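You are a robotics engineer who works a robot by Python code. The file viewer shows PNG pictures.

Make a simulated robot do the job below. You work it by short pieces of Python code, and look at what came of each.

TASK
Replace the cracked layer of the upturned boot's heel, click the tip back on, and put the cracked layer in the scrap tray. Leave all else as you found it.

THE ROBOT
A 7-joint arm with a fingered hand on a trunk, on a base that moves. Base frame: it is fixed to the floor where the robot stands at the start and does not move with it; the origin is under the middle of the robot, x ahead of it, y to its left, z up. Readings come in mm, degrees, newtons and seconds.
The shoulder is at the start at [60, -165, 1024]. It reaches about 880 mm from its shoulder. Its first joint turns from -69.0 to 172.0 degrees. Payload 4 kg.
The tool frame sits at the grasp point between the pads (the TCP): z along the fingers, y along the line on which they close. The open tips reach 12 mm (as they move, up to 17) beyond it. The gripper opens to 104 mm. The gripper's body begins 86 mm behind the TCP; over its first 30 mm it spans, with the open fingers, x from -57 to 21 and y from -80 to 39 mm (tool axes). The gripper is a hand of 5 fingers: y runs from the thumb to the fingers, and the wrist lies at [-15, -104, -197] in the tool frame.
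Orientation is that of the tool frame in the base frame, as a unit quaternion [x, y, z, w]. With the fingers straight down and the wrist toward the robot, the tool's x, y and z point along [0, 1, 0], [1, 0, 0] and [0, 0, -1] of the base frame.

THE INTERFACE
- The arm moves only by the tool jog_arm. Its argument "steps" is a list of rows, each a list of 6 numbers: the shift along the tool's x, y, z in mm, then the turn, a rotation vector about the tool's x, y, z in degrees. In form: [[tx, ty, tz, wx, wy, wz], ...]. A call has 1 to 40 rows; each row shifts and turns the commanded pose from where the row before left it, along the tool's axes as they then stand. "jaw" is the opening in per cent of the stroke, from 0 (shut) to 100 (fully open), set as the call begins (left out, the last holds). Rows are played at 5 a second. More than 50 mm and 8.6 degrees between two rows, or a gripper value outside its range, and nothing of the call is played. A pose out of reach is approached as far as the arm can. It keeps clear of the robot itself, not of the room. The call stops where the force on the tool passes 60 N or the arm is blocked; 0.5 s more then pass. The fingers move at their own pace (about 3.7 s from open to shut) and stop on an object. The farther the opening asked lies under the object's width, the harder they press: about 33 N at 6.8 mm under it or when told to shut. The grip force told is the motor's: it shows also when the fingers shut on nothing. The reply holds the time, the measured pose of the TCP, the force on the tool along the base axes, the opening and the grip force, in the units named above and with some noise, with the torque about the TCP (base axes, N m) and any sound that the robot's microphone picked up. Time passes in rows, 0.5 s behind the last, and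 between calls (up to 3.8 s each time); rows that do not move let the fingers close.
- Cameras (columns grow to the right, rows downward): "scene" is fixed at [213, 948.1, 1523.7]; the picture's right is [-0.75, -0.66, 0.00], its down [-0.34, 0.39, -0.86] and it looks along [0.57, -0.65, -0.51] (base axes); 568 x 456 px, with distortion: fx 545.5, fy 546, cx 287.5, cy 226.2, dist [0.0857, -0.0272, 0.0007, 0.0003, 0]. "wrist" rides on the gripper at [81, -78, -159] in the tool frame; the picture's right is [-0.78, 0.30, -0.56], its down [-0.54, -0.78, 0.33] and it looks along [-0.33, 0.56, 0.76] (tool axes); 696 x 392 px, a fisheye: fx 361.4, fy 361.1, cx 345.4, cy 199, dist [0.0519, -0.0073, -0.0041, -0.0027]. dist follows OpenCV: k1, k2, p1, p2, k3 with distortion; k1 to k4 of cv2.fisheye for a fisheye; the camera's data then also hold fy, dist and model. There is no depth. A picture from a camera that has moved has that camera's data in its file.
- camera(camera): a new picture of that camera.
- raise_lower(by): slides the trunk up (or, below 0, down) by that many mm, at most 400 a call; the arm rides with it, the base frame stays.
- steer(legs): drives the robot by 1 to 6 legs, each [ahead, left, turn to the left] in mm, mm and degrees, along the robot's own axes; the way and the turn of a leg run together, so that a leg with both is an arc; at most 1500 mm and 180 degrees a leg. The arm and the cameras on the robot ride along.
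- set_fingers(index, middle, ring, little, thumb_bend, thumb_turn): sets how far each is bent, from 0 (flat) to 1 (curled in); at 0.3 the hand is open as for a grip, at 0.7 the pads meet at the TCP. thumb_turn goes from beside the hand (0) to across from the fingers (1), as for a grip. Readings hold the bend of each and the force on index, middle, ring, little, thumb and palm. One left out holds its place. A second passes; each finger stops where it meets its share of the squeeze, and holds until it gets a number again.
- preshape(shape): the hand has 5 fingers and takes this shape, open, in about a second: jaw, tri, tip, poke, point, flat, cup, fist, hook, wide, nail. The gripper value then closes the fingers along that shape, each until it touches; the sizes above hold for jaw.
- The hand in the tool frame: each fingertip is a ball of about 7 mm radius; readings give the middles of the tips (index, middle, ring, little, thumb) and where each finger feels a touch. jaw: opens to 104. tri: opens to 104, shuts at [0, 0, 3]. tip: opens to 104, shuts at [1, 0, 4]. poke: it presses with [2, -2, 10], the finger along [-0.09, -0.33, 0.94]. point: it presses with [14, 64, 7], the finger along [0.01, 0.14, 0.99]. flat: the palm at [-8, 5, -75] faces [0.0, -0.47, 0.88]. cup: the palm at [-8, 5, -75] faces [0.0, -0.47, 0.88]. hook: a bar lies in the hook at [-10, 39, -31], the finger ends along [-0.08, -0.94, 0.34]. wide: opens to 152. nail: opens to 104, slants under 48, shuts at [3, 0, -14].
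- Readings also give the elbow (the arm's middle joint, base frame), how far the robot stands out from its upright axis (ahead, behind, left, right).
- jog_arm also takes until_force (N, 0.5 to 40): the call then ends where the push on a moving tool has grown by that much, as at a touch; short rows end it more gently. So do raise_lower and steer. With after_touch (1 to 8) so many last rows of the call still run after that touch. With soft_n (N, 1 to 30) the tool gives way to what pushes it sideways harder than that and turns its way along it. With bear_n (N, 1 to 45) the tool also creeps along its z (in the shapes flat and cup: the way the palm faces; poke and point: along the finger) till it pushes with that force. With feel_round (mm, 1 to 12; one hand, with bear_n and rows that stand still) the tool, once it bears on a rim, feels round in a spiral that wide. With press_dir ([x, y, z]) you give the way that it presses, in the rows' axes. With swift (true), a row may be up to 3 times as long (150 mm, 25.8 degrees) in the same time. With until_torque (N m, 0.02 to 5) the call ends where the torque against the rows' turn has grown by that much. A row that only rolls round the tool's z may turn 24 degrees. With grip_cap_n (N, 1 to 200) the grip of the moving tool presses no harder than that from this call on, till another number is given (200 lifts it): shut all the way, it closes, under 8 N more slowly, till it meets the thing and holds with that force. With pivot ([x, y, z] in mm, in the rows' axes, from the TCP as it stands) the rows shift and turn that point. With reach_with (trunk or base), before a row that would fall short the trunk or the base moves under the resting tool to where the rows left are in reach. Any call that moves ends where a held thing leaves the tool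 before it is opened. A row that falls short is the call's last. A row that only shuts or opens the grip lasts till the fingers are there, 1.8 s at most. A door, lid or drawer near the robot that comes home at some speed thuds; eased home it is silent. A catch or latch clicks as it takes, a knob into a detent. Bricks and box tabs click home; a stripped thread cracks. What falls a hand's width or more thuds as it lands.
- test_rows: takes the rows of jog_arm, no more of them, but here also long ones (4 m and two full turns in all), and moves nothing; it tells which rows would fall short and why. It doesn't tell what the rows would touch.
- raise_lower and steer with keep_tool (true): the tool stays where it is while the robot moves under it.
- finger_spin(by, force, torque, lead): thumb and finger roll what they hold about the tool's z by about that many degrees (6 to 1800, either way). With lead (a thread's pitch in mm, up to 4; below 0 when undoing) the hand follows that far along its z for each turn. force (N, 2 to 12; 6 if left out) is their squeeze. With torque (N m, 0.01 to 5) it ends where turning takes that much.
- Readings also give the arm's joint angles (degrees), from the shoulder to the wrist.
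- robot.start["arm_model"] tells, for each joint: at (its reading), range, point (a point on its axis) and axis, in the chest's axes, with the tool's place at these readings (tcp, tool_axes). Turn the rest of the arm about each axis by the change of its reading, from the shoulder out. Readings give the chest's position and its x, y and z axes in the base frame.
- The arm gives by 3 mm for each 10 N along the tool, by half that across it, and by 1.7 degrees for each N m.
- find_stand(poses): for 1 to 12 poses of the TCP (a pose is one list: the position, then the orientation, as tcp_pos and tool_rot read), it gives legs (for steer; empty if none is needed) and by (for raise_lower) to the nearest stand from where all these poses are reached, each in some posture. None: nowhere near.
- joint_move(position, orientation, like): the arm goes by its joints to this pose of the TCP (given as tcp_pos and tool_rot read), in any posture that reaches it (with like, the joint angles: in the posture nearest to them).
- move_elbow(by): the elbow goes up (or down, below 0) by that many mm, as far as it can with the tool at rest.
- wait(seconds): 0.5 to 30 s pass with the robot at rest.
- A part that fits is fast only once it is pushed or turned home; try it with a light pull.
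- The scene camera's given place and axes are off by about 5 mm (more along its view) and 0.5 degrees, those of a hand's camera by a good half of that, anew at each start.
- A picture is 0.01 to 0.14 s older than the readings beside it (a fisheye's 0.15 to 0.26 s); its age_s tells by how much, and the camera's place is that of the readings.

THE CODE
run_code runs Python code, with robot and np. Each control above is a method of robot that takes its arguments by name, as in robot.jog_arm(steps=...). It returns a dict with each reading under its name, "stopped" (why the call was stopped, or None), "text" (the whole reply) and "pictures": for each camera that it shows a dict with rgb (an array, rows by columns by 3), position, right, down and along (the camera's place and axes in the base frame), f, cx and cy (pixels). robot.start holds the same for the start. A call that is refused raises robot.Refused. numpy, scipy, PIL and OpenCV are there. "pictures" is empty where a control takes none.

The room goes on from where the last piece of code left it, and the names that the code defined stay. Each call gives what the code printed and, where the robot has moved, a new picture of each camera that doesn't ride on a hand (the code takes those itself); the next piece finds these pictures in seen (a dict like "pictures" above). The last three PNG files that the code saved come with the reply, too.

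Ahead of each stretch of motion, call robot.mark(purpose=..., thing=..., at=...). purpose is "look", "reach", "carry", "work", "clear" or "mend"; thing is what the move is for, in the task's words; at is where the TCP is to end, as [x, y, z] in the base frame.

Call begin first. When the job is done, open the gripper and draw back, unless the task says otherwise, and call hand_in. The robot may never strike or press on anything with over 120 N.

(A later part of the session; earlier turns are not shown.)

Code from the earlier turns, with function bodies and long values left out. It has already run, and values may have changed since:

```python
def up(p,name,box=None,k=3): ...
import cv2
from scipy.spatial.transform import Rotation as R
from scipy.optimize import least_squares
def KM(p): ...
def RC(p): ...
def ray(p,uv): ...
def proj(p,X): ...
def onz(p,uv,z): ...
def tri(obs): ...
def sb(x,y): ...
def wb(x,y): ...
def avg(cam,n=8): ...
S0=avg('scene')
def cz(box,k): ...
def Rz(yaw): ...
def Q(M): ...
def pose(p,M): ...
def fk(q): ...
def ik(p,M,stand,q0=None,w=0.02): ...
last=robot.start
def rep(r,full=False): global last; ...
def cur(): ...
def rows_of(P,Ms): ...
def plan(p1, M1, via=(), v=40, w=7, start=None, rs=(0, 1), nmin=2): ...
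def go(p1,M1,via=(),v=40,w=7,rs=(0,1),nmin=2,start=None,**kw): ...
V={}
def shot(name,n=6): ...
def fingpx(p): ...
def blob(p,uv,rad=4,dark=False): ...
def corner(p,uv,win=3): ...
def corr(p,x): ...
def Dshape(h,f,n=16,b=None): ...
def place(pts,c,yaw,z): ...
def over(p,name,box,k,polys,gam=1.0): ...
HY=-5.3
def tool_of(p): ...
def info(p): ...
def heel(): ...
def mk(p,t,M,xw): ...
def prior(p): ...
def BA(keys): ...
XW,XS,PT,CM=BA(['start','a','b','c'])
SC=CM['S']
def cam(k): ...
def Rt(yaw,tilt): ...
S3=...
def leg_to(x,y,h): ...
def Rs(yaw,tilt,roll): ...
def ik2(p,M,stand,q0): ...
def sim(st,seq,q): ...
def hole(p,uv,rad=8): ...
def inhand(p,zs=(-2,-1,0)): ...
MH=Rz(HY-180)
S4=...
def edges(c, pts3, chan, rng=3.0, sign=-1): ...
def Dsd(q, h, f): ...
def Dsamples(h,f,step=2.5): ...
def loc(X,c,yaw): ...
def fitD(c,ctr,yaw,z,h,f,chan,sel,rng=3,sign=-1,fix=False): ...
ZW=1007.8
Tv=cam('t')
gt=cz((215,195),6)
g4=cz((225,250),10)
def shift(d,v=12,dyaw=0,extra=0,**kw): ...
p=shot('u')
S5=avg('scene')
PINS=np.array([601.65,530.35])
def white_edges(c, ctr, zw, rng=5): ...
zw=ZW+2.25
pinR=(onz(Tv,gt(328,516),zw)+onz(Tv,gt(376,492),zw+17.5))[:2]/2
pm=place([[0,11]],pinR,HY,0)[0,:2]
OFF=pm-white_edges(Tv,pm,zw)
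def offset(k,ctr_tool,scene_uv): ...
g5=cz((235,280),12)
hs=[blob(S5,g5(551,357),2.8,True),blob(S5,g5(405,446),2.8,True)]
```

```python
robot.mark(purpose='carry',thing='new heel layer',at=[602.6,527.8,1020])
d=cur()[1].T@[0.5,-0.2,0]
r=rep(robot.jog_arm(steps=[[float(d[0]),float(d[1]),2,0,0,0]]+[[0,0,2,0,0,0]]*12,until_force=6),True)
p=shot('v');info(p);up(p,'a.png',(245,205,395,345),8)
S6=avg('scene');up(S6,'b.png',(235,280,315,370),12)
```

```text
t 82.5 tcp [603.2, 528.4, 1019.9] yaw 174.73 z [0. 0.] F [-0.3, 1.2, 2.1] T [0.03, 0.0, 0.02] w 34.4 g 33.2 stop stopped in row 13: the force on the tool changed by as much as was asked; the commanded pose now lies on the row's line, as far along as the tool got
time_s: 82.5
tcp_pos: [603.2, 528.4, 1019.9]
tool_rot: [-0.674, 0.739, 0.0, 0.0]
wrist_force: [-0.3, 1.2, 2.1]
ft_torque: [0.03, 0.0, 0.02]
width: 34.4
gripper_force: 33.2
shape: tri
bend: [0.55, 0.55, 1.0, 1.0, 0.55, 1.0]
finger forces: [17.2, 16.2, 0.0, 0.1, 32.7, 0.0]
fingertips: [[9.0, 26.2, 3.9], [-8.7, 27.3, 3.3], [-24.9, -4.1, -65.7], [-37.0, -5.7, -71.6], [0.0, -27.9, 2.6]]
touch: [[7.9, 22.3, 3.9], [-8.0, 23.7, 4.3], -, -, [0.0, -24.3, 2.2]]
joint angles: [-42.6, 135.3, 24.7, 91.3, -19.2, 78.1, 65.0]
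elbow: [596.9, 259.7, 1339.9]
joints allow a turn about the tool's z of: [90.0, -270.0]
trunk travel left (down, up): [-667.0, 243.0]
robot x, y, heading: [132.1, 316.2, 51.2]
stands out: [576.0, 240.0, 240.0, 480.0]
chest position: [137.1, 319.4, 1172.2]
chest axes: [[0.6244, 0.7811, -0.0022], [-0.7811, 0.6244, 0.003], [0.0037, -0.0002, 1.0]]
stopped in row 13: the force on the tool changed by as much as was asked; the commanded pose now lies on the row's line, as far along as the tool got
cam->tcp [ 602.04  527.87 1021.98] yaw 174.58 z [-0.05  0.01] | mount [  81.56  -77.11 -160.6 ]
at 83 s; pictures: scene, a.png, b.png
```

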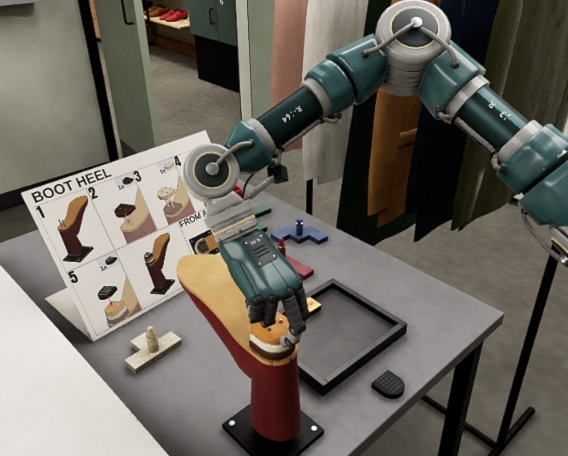

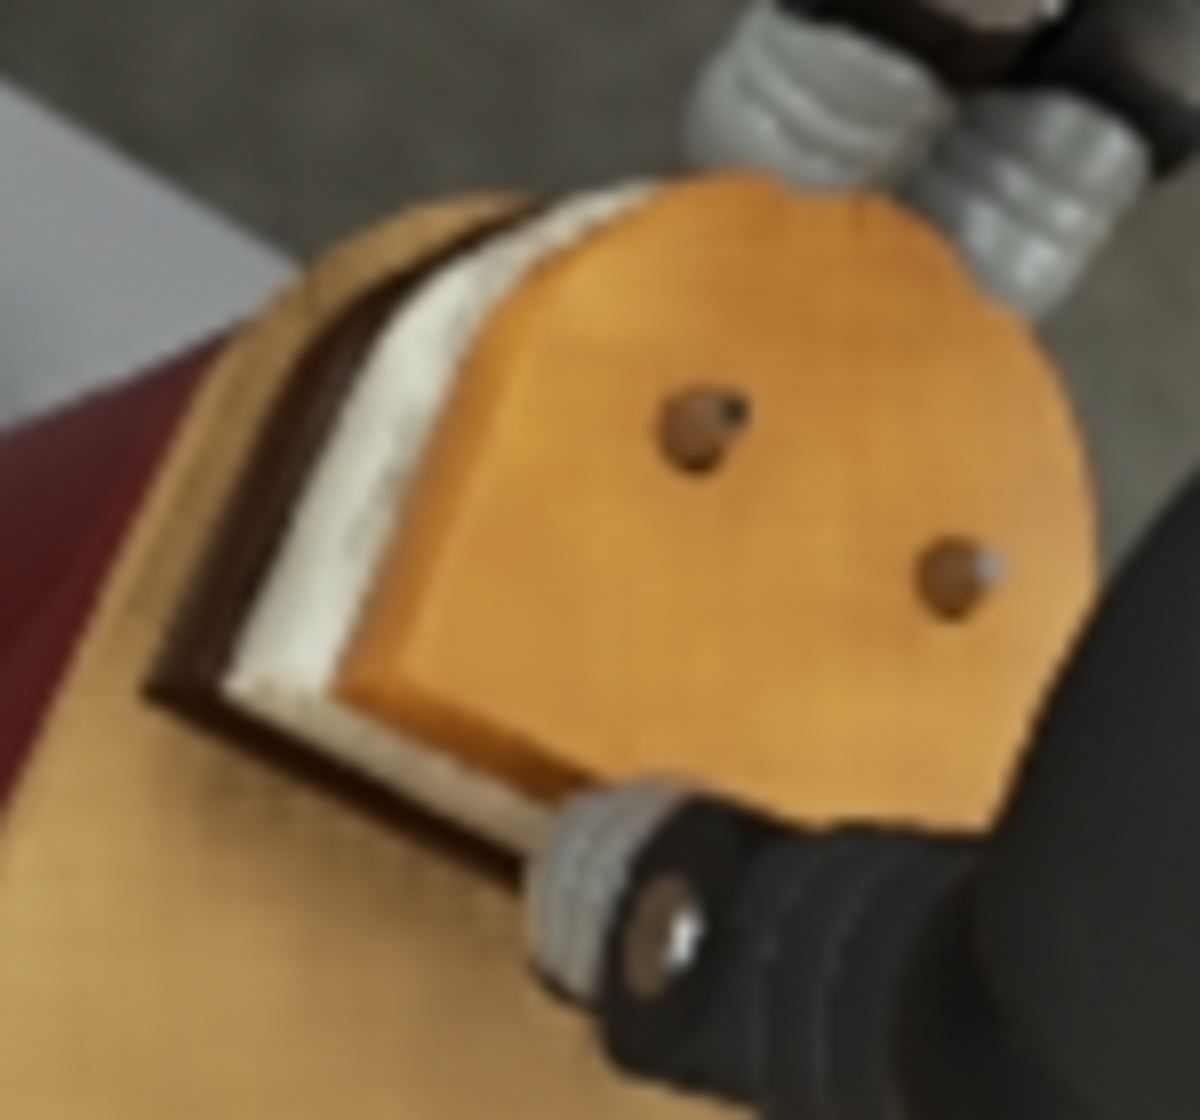

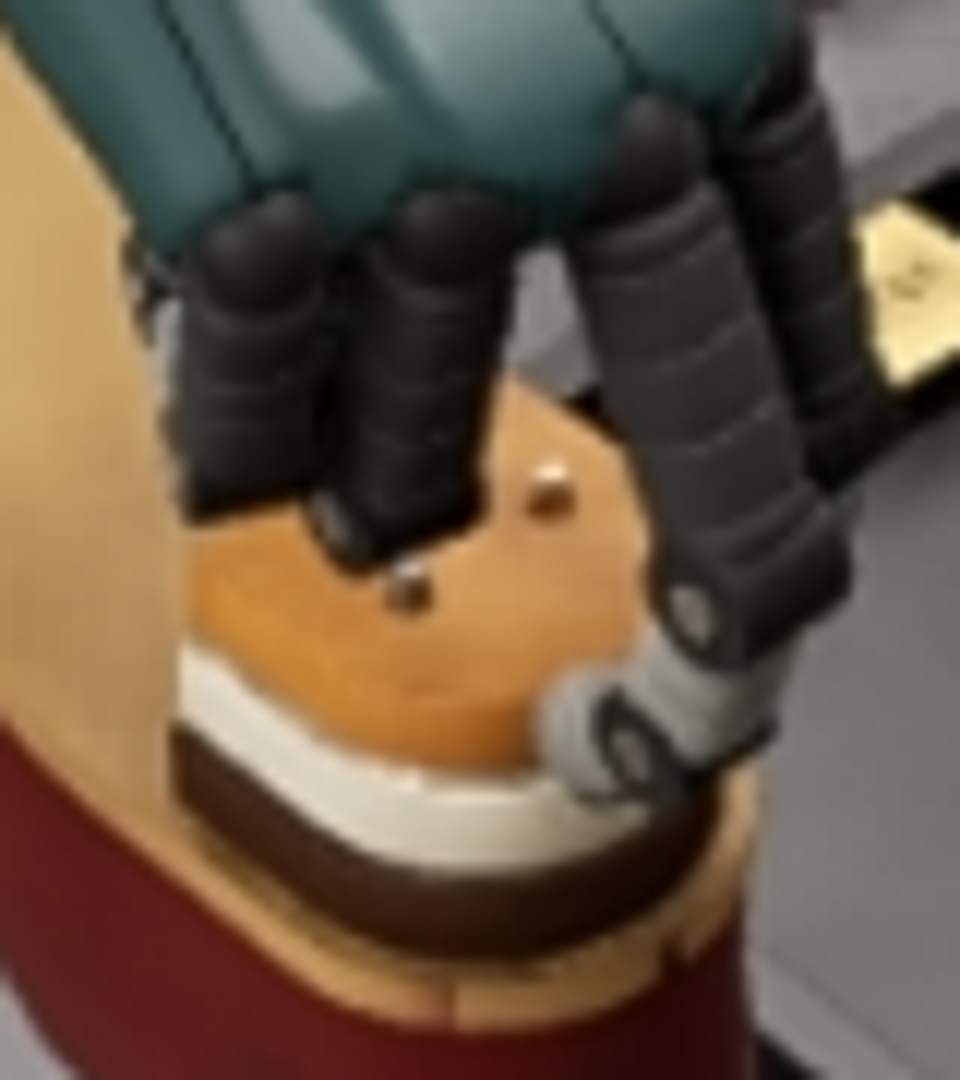

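```python
robot.mark(purpose='clear',thing='new heel layer',at=[603,528,1055])
r=rep(robot.jog_arm(steps=[[0]*6]*4+[[0,0,-4,0,0,0],[0,0,-11,0,0,0],[0,0,-13,0,0,0],[0,0,-7,0,0,0]],jaw=55))
p=shot('w');up(p,'a.png',(235,205,385,345),7)
rw=plan([521.5,334.5,848],MH,via=[[560,380,1095],[521,334,1050]])
t=robot.test_rows(steps=rw)['text'];print(len(rw),t)
if t.startswith('every'):
    robot.mark(purpose='reach',thing='heel tip',at=[521.5,334.5,811])
    r=rep(robot.jog_arm(steps=rw+[[0]*6]));print(r['joint angles'],r['elbow'],r['fingertips'])
    p=shot('x');info(p);up(p,'b.png',(235,205,385,345),8)
    S7=avg('scene');up(S7,'c.png',(235,295,315,375),12)
```

```text
t 85.3 tcp [603.8, 528.9, 1055.1] yaw 174.57 z [0.08 0.08] F [-0.2, -0.7, -0.7] T [0.01, -0.02, 0.02] w 58.4 g 0.1 stop None
    joints allow a turn about the tool's z of [90.0, -270.0]
14 every row is in reach
fingertips at the last pose, as now bent (base frame): [[485.0, 327.0, 845.0], [486.0, 345.0, 845.0], [530.0, 357.0, 904.0], [533.0, 368.0, 911.0], [558.0, 330.0, 846.0]]
t 88.5 tcp [520.4, 332.5, 850.0] yaw 174.73 z [0. 0.] F [0.0, 0.2, 0.4] T [-0.01, -0.03, 0.0] w 58.2 g 0.0 stop None
    joints allow a turn about the tool's z of [100.0, -130.0]
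[1.1, 97.3, -30.6, 122.1, -59.8, 67.8, 71.3] [575.3, 63.4, 1203.7] [[8.7, 36.3, 3.9], [-9.8, 35.6, 3.5], [-25.4, -7.0, -55.0], [-36.1, -9.2, -61.4], [-0.5, -36.9, 3.3]]
cam->tcp [520.48 332.8  849.73] yaw 174.63 z [-0.    0.08] | mount [  80.76  -78.24 -158.2 ]
at 89 s; pictures: scene, a.png, b.png, c.png
```

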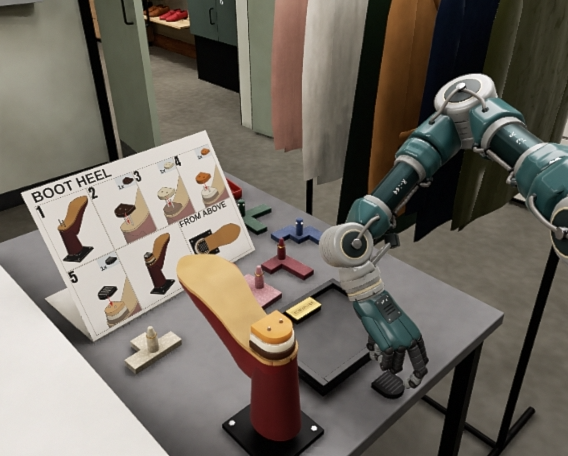

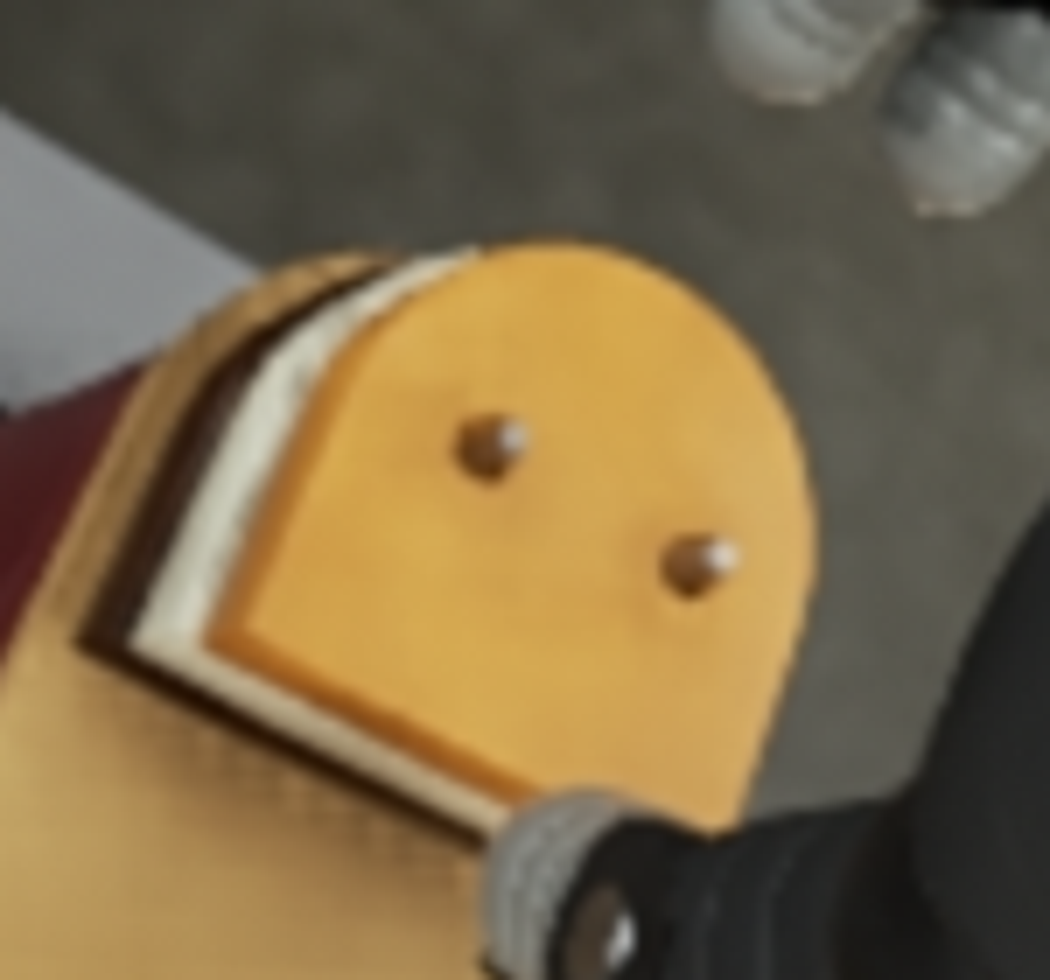

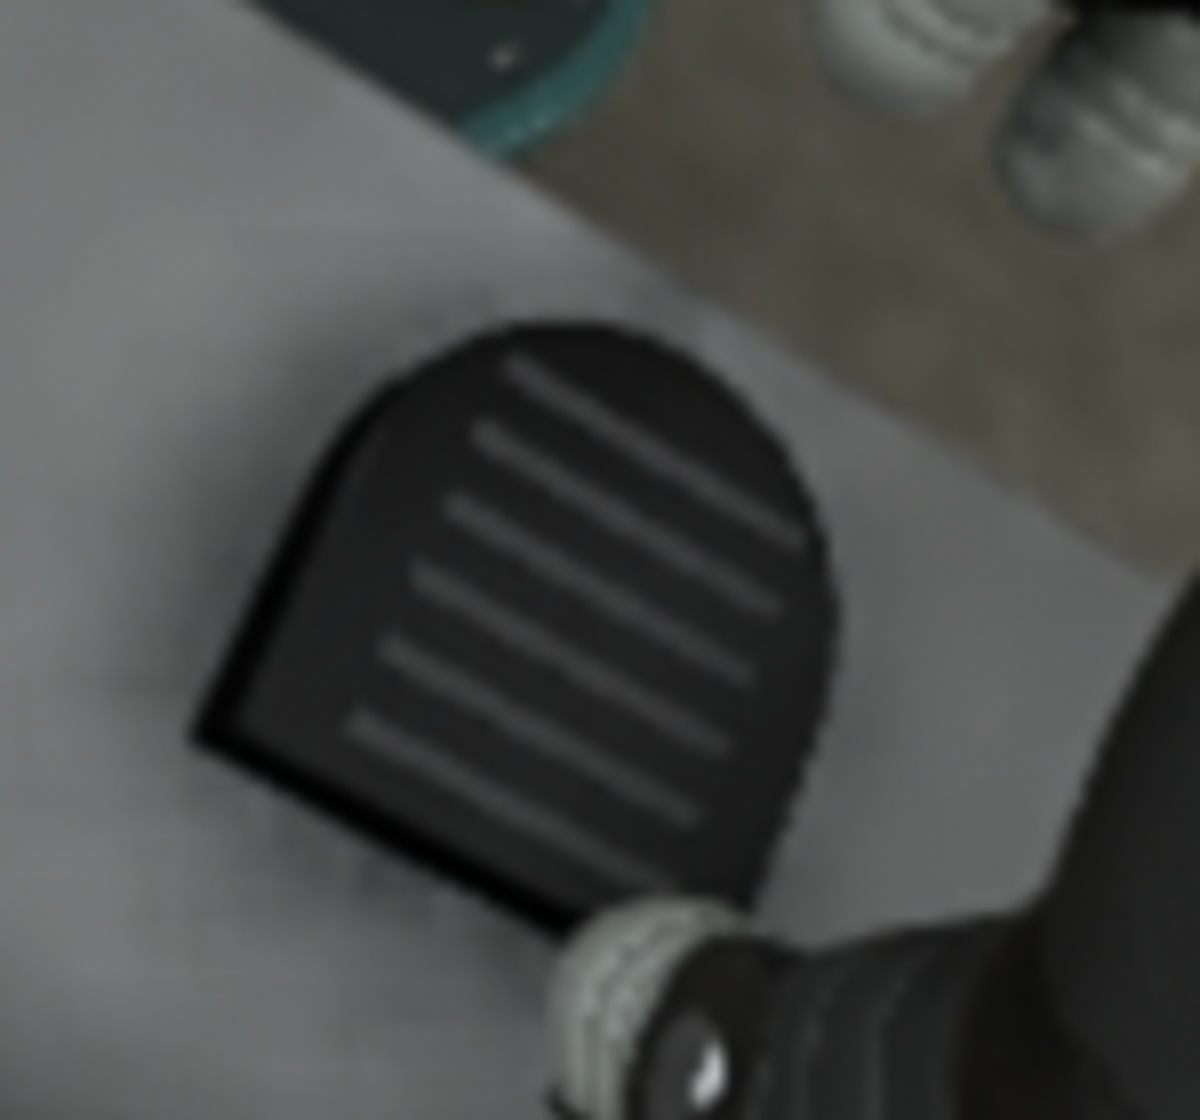

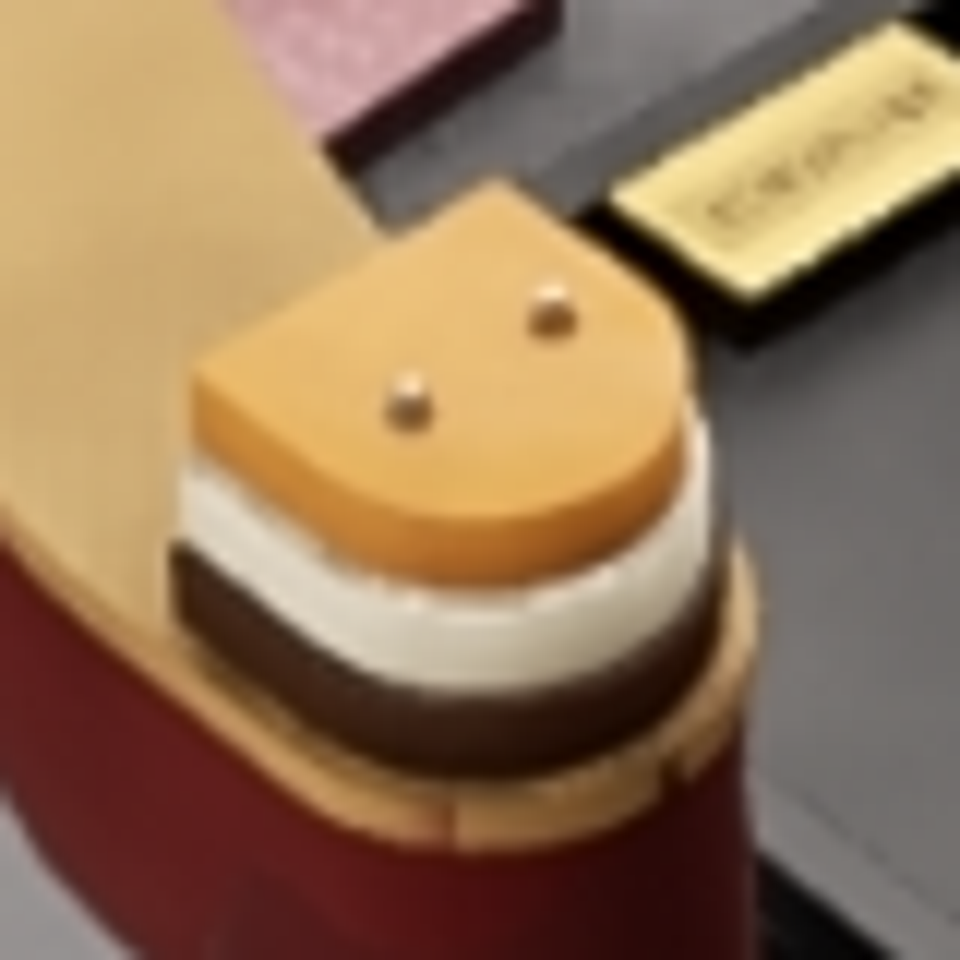

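```python
from scipy.special import erf
STX=19-6.5*np.arange(6)
def stripes_fit(c,x0,M0,freez=False,tilt=False,sig=0.5,mask=None,show=True):
    # part frame: x to the flat edge, z up; origin over the pins on the stripes' top
    im=c['rgb'].astype(float).mean(2);x=np.zeros(6);o=np.array(c['position'])
    def pose_(x): return np.array(x0)+M0@x[:3],M0@R.from_rotvec(x[3:],degrees=True).as_matrix()
    for sg in (1.5,0.9,sig,sig):
        t,M=pose_(x);poly=np.array([[22,19,0],[-4,19,0],[-15.5,15.8,0],[-17.5,0,0],[-15.5,-15.8,0],[-4,-19,0],[22,-19,0]])
        m=np.zeros(im.shape,np.uint8);cv2.fillPoly(m,[np.round(proj(c,t+poly@M.T)).astype(np.int32)],1)
        if mask is not None: m[mask]=0
        yy,xx=np.nonzero(m);D=ray(c,np.c_[xx,yy]);v=im[yy,xx]
        def res(x):
            t,M=pose_(x);n=M[:,2];q=(o+D*(((t-o)@n)/(D@n))[:,None]-t)@M
            box=lambda u,h:0.5*(erf((u+h)/sg/1.414)-erf((u-h)/sg/1.414))
            s=sum(box(q[:,0]-sx,1.0) for sx in STX)*box(q[:,1],15.6)
            b=np.c_[np.ones(len(v)),q[:,:2]/20];Am=np.c_[b,b*s[:,None],(q[:,:2]/20)**2]
            return np.r_[Am@np.linalg.lstsq(Am,v,rcond=None)[0]-v,x[2]*(0.1 if freez else 1e4),x[3:5]*(0.1 if tilt else 1e4)]
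        s=least_squares(res,x,loss='soft_l1',f_scale=4,diff_step=None,x_scale=1.0);x=s.x
    t,M=pose_(x)
    if show: print(t,'yaw %.2f'%np.degrees(np.arctan2(M[1,0],M[0,0])),'n',M[:2,2]*57.3,'rms %.2f'%np.std(s.fun))
    return t,M
def Mz(y): return R.from_euler('z',y,degrees=True).as_matrix()
def tippoly(t,M):
    D=np.c_[Dshape(22.7,24),np.full(20,-0.3)]
    return [(t+D@M.T,'red'),(t+(D-[0,0,10])@M.T,'blue')]+[(t+np.array([[sx,-15.6,0],[sx,15.6,0]])@M.T,'yellow') for sx in STX]
Xv=cam('x');gx=cz((235,205),8)
thumbmask=np.zeros((392,696),bool);thumbmask[314:,298:]=True
x0=onz(Xv,gx(600,598),810.5)
tX,MX=stripes_fit(Xv,x0,Mz(HY),mask=thumbmask);stripes_fit(Xv,tX,MX,True,mask=thumbmask)
over(Xv,'a.png',(235,205,385,345),8,tippoly(tX,MX),0.7)
print('scene first');tS0,MS0=stripes_fit(corr(S0,XS),[601.65,530.35,1031.2],Mz(HY),sig=0.9)
print('c');stripes_fit(CM['c'],[602.6,529.3,1030],Mz(HY),True);stripes_fit(CM['c'],[602.6,529.3,1030],Mz(HY),True,True)
Wv=cam('w');gw=cz((235,205),7)
for z in (1020,1021,1022): print(onz(Wv,gw(485,450),z),onz(Wv,gw(688,568),z),onz(Wv,gw(514,437),z+5.5),onz(Wv,gw(722,555),z+5.5),white_edges(Wv,PINS,z-12,7)+OFF)
```

```text
[520.49 333.63 810.5 ] yaw -6.23 n [-0.  0.] rms 5.01
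[517.87 336.5  803.02] yaw -6.16 n [-0.  0.] rms 2.45
scene first
[ 602.28  529.71 1031.2 ] yaw -5.35 n [ 0. -0.] rms 10.75
c
[ 603.3   528.49 1029.17] yaw -5.46 n [-0. -0.] rms 2.56
[ 603.76  527.98 1028.14] yaw -5.06 n [-0.93 -0.77] rms 2.53
[ 600.35  521.69 1020.  ] [ 602.62  543.94 1020.  ] [ 600.24  521.56 1025.5 ] [ 602.21  543.93 1025.5 ] [602.01 531.69]
[ 600.73  521.27 1021.  ] [ 602.99  543.4  1021.  ] [ 600.62  521.12 1026.5 ] [ 602.59  543.37 1026.5 ] [602.25 531.4 ]
[ 601.1   520.84 1022.  ] [ 603.35  542.86 1022.  ] [ 601.01  520.69 1027.5 ] [ 602.96  542.82 1027.5 ] [602.48 531.11]
at 89 s; pictures: a.png
```

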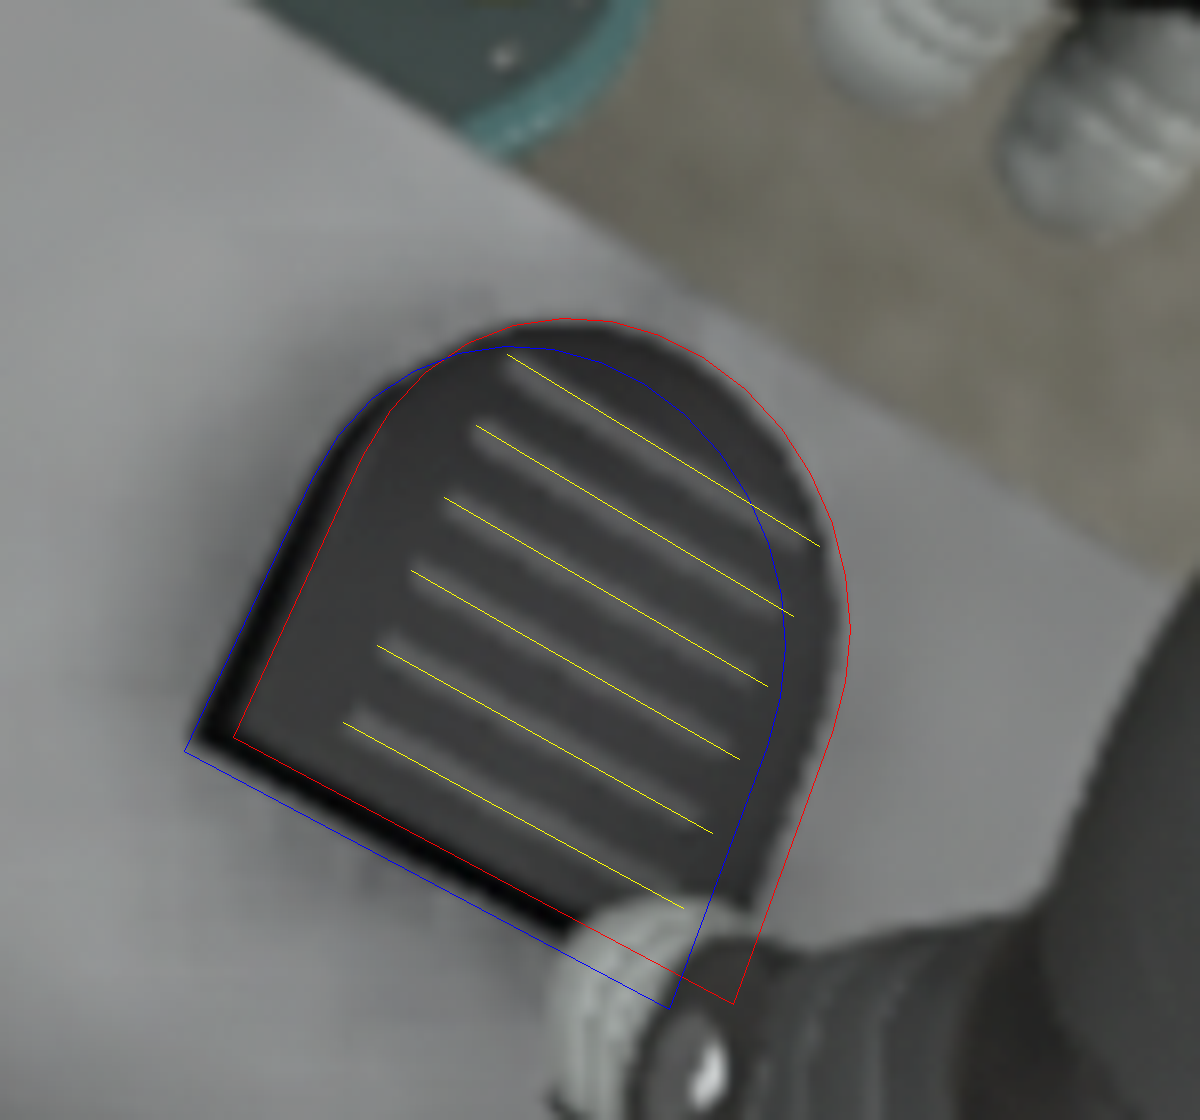

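```python
STX=18.75-6.4*np.arange(6)
import inspect
def sfit(c,x0,M0,freez=False,tilt=False,sig=0.5,mask=None,show=True,hl=15.0):
    im=c['rgb'].astype(float).mean(2);x=np.zeros(6);o=np.array(c['position'])
    def pose_(x): return np.array(x0)+M0@x[:3],M0@R.from_rotvec(x[3:],degrees=True).as_matrix()
    for sg in (1.5,0.9,sig,sig):
        t,M=pose_(x);poly=np.array([[21,18.5,0],[-4,18.5,0],[-14.5,14,0],[-16.5,0,0],[-14.5,-14,0],[-4,-18.5,0],[21,-18.5,0]])
        m=np.zeros(im.shape,np.uint8);cv2.fillPoly(m,[np.round(proj(c,t+poly@M.T)).astype(np.int32)],1)
        if mask is not None: m[mask]=0
        yy,xx=np.nonzero(m);D=ray(c,np.c_[xx,yy]);v=im[yy,xx]
        def res(x):
            t,M=pose_(x);n=M[:,2];q=(o+D*(((t-o)@n)/(D@n))[:,None]-t)@M
            box=lambda u,h:0.5*(erf((u+h)/sg/1.414)-erf((u-h)/sg/1.414))
            s=sum(box(q[:,0]-sx,1.0) for sx in STX)*box(q[:,1],hl)
            b=np.c_[np.ones(len(v)),q[:,:2]/20];Am=np.c_[b,b*s[:,None],(q[:,:2]/20)**2]
            return np.r_[Am@np.linalg.lstsq(Am,v,rcond=None)[0]-v,x[2]*(0.1 if freez else 1e4),x[3:5]*(0.1 if tilt else 1e4)]
        s=least_squares(res,x,loss='soft_l1',f_scale=4);x=s.x
    t,M=pose_(x)
    if show: print(t,'yaw %.2f'%np.degrees(np.arctan2(M[1,0],M[0,0])),'n',M[:2,2]*57.3,'rms %.2f'%np.std(s.fun))
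    return t,M
for k in 'abcd':
    print(k,cam(k)['t'],end=' ');sfit(cam(k),[602.6,529.3,1030],Mz(HY),True)
for k in 'fgx':
    print(k,cam(k)['t'],end=' ');sfit(cam(k),[520.7,334.5,810.5],Mz(HY),True,mask=thumbmask if k=='x' else None)
print('t',end=' ');sfit(cam('t'),onz(cam('t'),wb(194,354),810.5),Mz(HY),True,sig=0.9)
print('scene tip');sfit(corr(S3,XS),[520.7,334.5,810.5],Mz(HY),sig=1.0)
sfit(corr(S0,XS),[601.65,530.35,1031.2],Mz(HY),sig=0.9)
sfit(Xv,tX,MX,mask=thumbmask)
over(corr(S7,XS),'a.png',(355,340,440,410),12,[(Xv['t']+Xv['Mt']@np.array(f),'red') for f in last['fingertips']],0.7)
```

```text
a [ 717.31  353.24 1267.73] [ 603.35  526.39 1032.85] yaw -5.65 n [ 0. -0.] rms 2.22
b [ 602.46  525.08 1085.45] [ 601.79  530.47 1033.05] yaw -5.48 n [0. 0.] rms 2.08
c [ 603.2   529.69 1029.09] [ 602.31  530.39 1030.8 ] yaw -5.66 n [0. 0.] rms 2.42
d [ 603.74  528.98 1028.5 ] [ 603.34  529.61 1031.76] yaw -5.42 n [0. 0.] rms 3.36
f [520.96 335.33 810.8 ] [520.55 335.72 813.94] yaw -6.11 n [-0.  0.] rms 3.50
g [522.02 335.49 853.14] [521.07 335.41 812.19] yaw -6.23 n [-0.  0.] rms 2.68
x [520.42 332.57 849.93] [518.99 334.76 806.38] yaw -6.18 n [ 0. -0.] rms 2.15
t [524.94 332.27 821.58] yaw -6.31 n [-0.  0.] rms 12.86
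scene tip
[521.12 335.26 810.5 ] yaw -5.71 n [0. 0.] rms 9.77
[ 602.25  530.03 1031.2 ] yaw -5.31 n [-0.  0.] rms 3.05
[520.41 333.06 810.5 ] yaw -6.18 n [-0.  0.] rms 3.21
at 89 s; pictures: a.png
```

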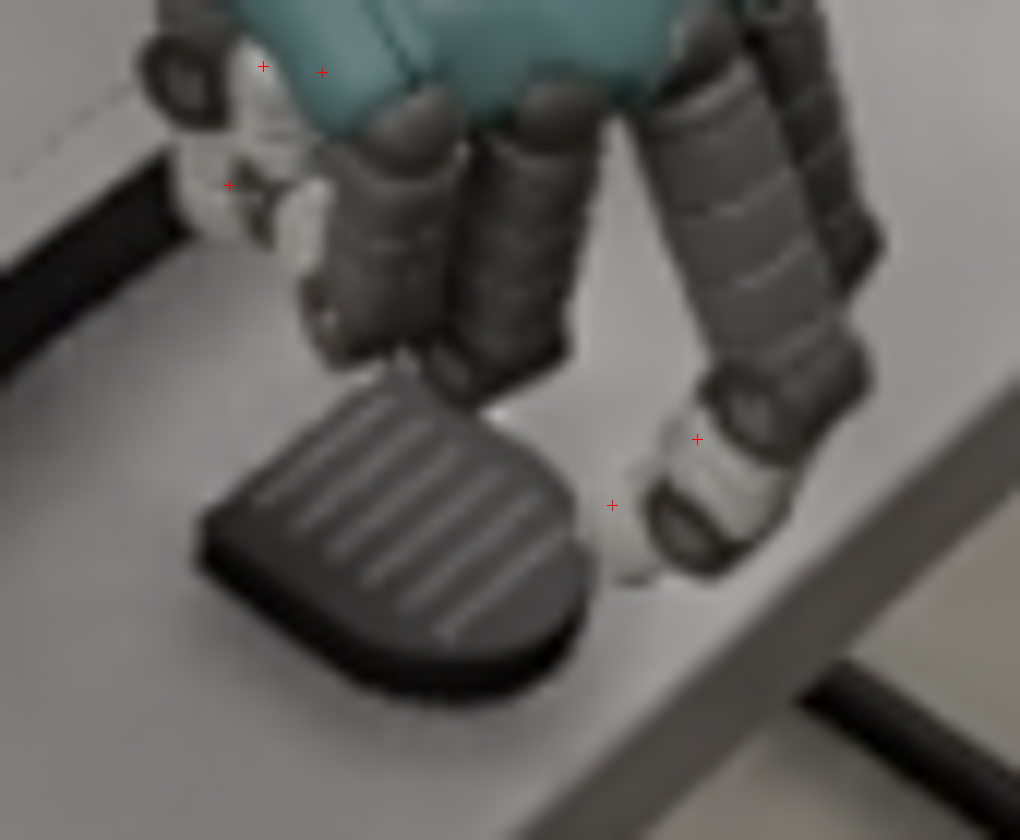

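```python
for k in 'gx': sfit(cam(k),[520.7,334.5,810.5],Mz(HY),True,True,mask=thumbmask if k=='x' else None)
robot.mark(purpose='reach',thing='heel tip',at=[521,333.5,811])
r=go([521.2,333.5,820],Rz(-186.15),v=12,start=prior(V['x']))
p=shot('y0')
r=rep(robot.jog_arm(steps=[[0,0,2,0,0,0]]*3+[[0,0,1,0,0,0]]*6,until_force=2.5));print(r['finger forces'],r['fingertips'])
p=shot('y');info(p)
Yv=cam('y');m=np.zeros((392,696),bool);m[317:,295:]=True
tY,MY=sfit(Yv,[520,333.5,810.5],Mz(-6.2),True,mask=m);print('in tool',Yv['Mt'].T@(tY-Yv['t']))
sfit(Yv,tY,MY,True,True,mask=m)
over(Yv,'a.png',(260,190,410,350),7,tippoly(tY,MY),0.7)
```

```text
[521.9  334.43 809.79] yaw -7.19 n [-1.36  3.08] rms 2.58
[518.48 335.49 804.88] yaw -6.61 n [ 1.04 -1.43] rms 2.13
t 89.6 tcp [521.1, 333.3, 818.5] yaw 174.16 z [0. 0.] F [0.3, 0.2, 0.2] T [-0.01, -0.04, 0.01] w 58.2 g 0.1 stop None
    joints allow a turn about the tool's z of [110.0, -140.0]
t 91.5 tcp [521.0, 333.0, 813.0] yaw 174.32 z [-0.08  0.08] F [-0.5, 0.4, 1.9] T [0.0, 0.1, 0.0] w 58.2 g 0.0 stop stopped in row 7: the force on the tool changed by as much as was asked; the commanded pose now lies on the row's line, as far along as the tool got
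    touch [None, [-11.6, 35.0, 11.9], None, None, None]
    joints allow a turn about the tool's z of [110.0, -140.0]
    stopped in row 7 the force on the tool changed by as much as was asked; the commanded pose now lies on the row's line, as far along as the tool got
[0.0, 1.4, 0.0, 0.0, 0.0, 0.0] [[8.7, 36.3, 3.9], [-7.9, 36.2, 4.7], [-25.4, -7.0, -55.0], [-36.1, -9.2, -61.4], [-0.5, -36.9, 3.3]]
cam->tcp [521.37 333.   812.54] yaw 174.15 z [-0.2   0.12] | mount [  80.97  -78.78 -157.93]
[519.48 334.08 811.68] yaw -6.02 n [-0. -0.] rms 2.23
in tool [-0.91  1.71  1.21]
[519.14 334.73 810.85] yaw -6.78 n [ 0.47 -1.82] rms 2.20
at 91 s; pictures: scene, a.png
```

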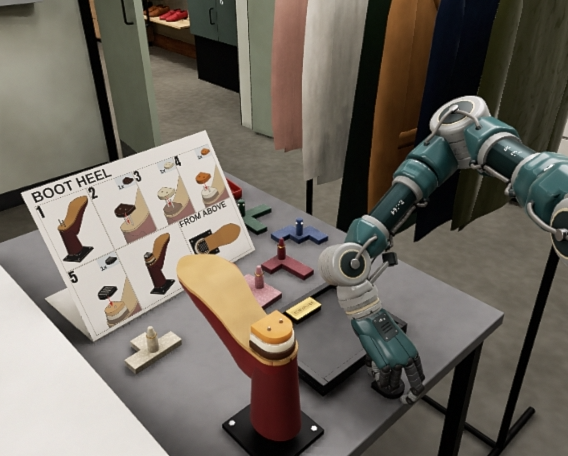

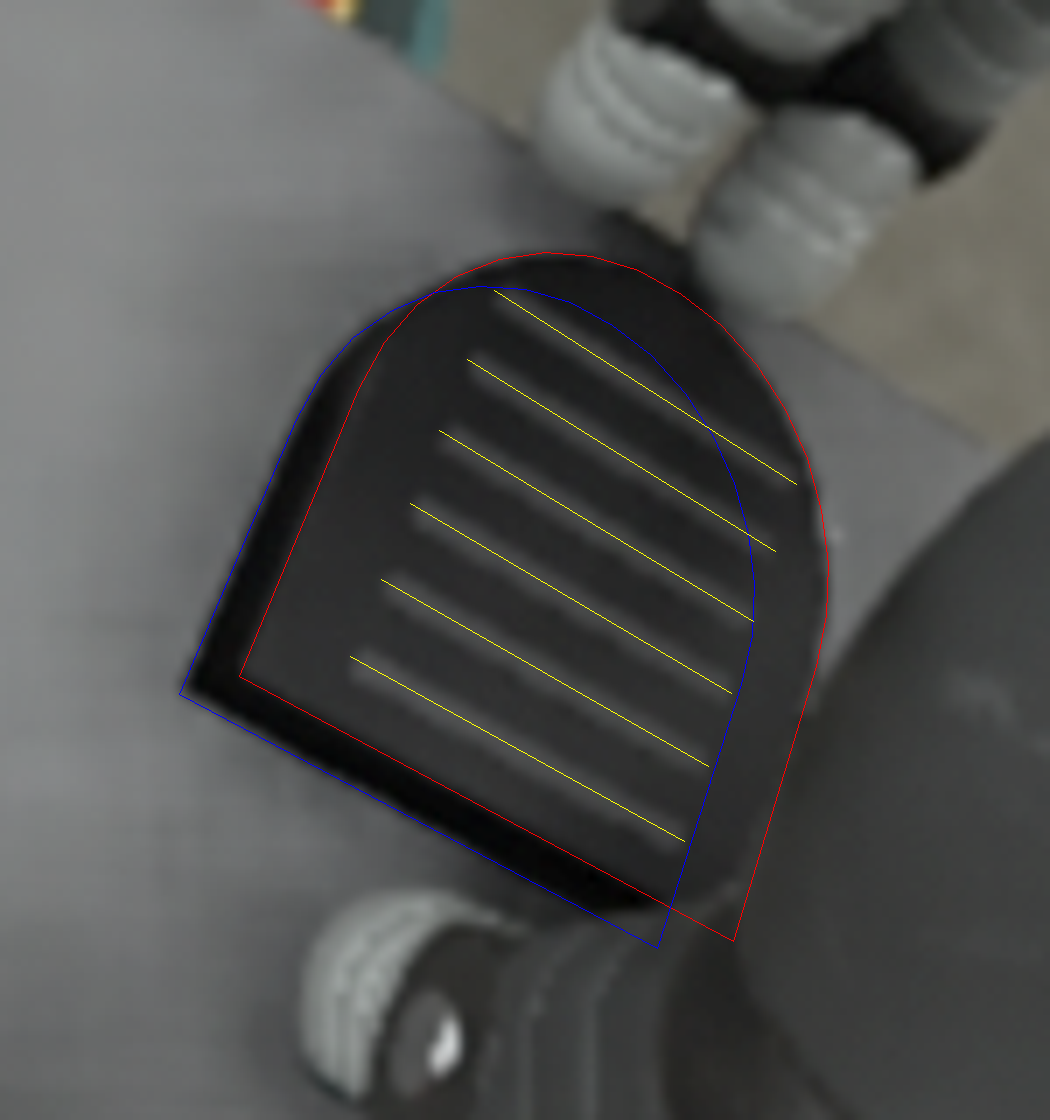

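```python
r=rep(robot.jog_arm(steps=[[-0.9,1.0,1.2,-1.5,0,0],[0,0,1.8,0,0,0]]+[[0]*6]*6,jaw=0),True)
p=shot('z');info(p);Zv=cam('z');m=np.zeros((392,696),bool);m[298:,300:]=True;HM=m
tZ,MZ=sfit(Zv,[520,333.5,811.5],Mz(-6.2),True,mask=m);print('in tool',Zv['Mt'].T@(tZ-Zv['t']))
sfit(Zv,tZ,MZ,True,True,mask=m)
over(Zv,'a.png',(260,190,410,350),7,tippoly(tZ,MZ),0.7)
S1=avg('scene');over(corr(S1,XS),'b.png',(355,345,440,415),12,[],0.7)
```

```text
t 93.6 tcp [522.3, 334.6, 811.0] yaw 174.16 z [-0.59 -0.38] F [2.2, -0.7, 8.0] T [-0.03, -0.28, 0.03] w 31.6 g 32.4 stop None
time_s: 93.6
tcp_pos: [522.3, 334.6, 811.0]
tool_rot: [-0.67, 0.742, 0.001, -0.006]
wrist_force: [2.2, -0.7, 8.0]
mean force: [2.03, -0.71, 7.91]
ft_torque: [-0.03, -0.28, 0.03]
width: 31.6
gripper_force: 32.4
shape: tri
bend: [0.59, 0.6, 1.0, 1.0, 0.55, 1.0]
finger forces: [15.5, 13.5, 0.0, 0.0, 37.7, 0.1]
fingertips: [[10.2, 22.1, 3.2], [-10.8, 21.0, 2.8], [-24.8, -7.0, -62.9], [-36.1, -8.2, -68.4], [1.1, -32.1, 2.9]]
touch: [[9.0, 18.2, 3.9], [-8.3, 18.0, 3.3], -, -, [1.4, -29.1, 5.5]]
joint angles: [-0.5, 89.9, -30.9, 118.0, -65.7, 69.4, 72.4]
elbow: [574.0, 63.8, 1158.4]
joints allow a turn about the tool's z of: [120.0, -150.0]
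trunk travel left (down, up): [-667.0, 243.0]
robot x, y, heading: [132.2, 316.2, 51.2]
stands out: [379.0, 240.0, 240.0, 574.0]
chest position: [135.8, 317.2, 1171.8]
chest axes: [[0.6244, 0.7811, -0.0007], [-0.7811, 0.6244, 0.0037], [0.0033, -0.0017, 1.0]]
cam->tcp [522.07 333.29 812.02] yaw 174.05 z [-0.69 -0.28] | mount [  82.4   -78.36 -159.33]
[519.91 333.71 812.73] yaw -7.18 n [0. 0.] rms 12.15
in tool [ 0.81  2.28 -1.45]
[518.1  335.78 808.86] yaw -7.19 n [ 3.62 -0.52] rms 12.57
at 94 s; pictures: scene, a.png, b.png
```

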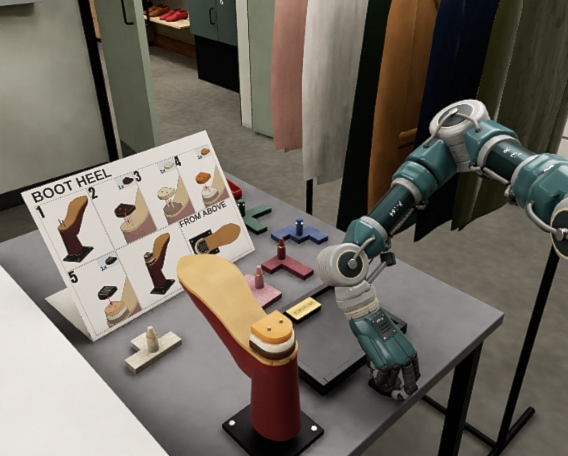

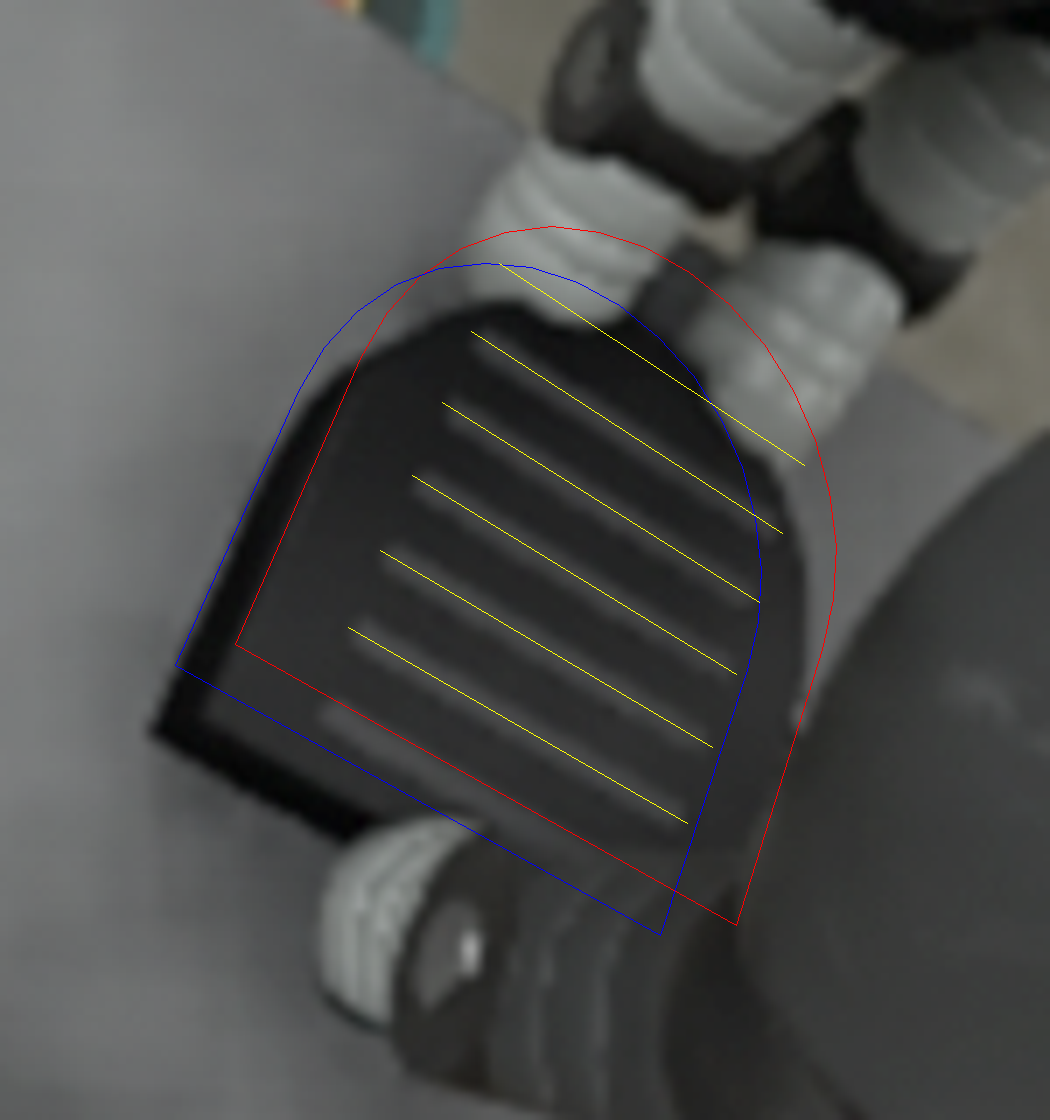

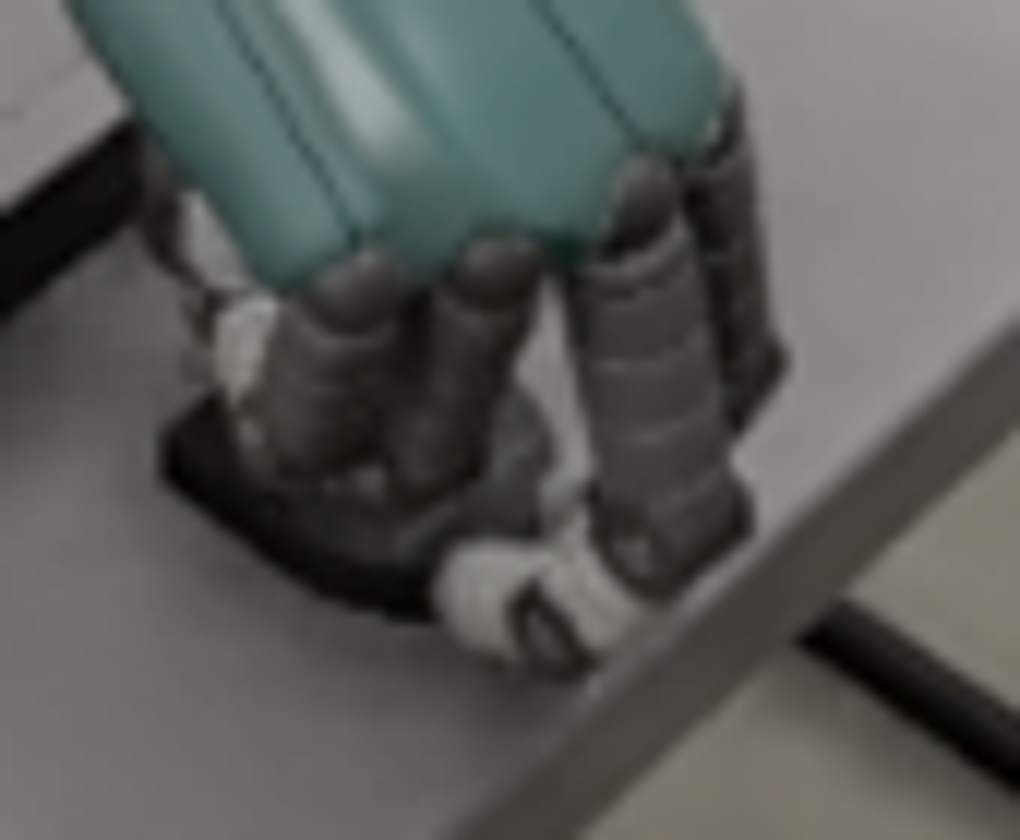

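```python
HM=np.zeros((392,696),bool);HM[302:,300:]=True
tZ,MZ=sfit(Zv,[526.3,333,812],Mz(-7),True,mask=HM);print('in tool',Zv['Mt'].T@(tZ-Zv['t']));sfit(Zv,tZ,MZ,True,True,mask=HM)
TT=Zv['Mt'].T@(tZ-Zv['t']);TM=Zv['Mt'].T@MZ
robot.mark(purpose='carry',thing='heel tip',at=[599,529,1031])
r=shift([0,0,30],v=10)
print(r['finger forces'],r['fingertips'])
p=shot('A');c=cam('A')
t_,M_=sfit(c,c['t']+c['Mt']@TT,c['Mt']@TM,True,mask=HM);print('in tool',c['Mt'].T@(t_-c['t']));sfit(c,t_,M_,True,True,mask=HM)
over(c,'a.png',(260,190,410,350),7,tippoly(t_,M_),0.7)
over(Zv,'b.png',(260,190,410,350),7,tippoly(tZ,MZ),0.7)
```

```text
[525.61 333.68 811.15] yaw -7.22 n [ 0. -0.] rms 1.47
in tool [ 0.24 -3.41  0.07]
[525.16 334.33 810.06] yaw -7.60 n [ 0.76 -1.05] rms 1.45
t 94.9 tcp [520.4, 335.0, 838.0] yaw 174.16 z [-1.23 -0.18] F [0.0, 0.2, 0.4] T [0.0, -0.04, 0.0] w 31.8 g 33.3 stop None
    touch [[6.0, 19.6, 4.2], [-10.0, 17.7, 4.0], None, None, [0.5, -26.4, 2.9]]
    joints allow a turn about the tool's z of [100.0, -130.0]
[16.7, 16.5, 0.1, 0.0, 32.0, 0.1] [[7.1, 21.5, 3.6], [-11.0, 22.2, 3.0], [-25.1, -4.1, -65.7], [-36.6, -5.7, -71.1], [-0.6, -31.3, 2.9]]
[523.36 335.02 837.52] yaw -7.94 n [ 0.64 -0.15] rms 1.82
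in tool [-0.59 -3.01  0.48]
[522.84 335.93 836.26] yaw -8.97 n [ 1.33 -2.7 ] rms 1.73
at 95 s; pictures: scene, a.png, b.png
```

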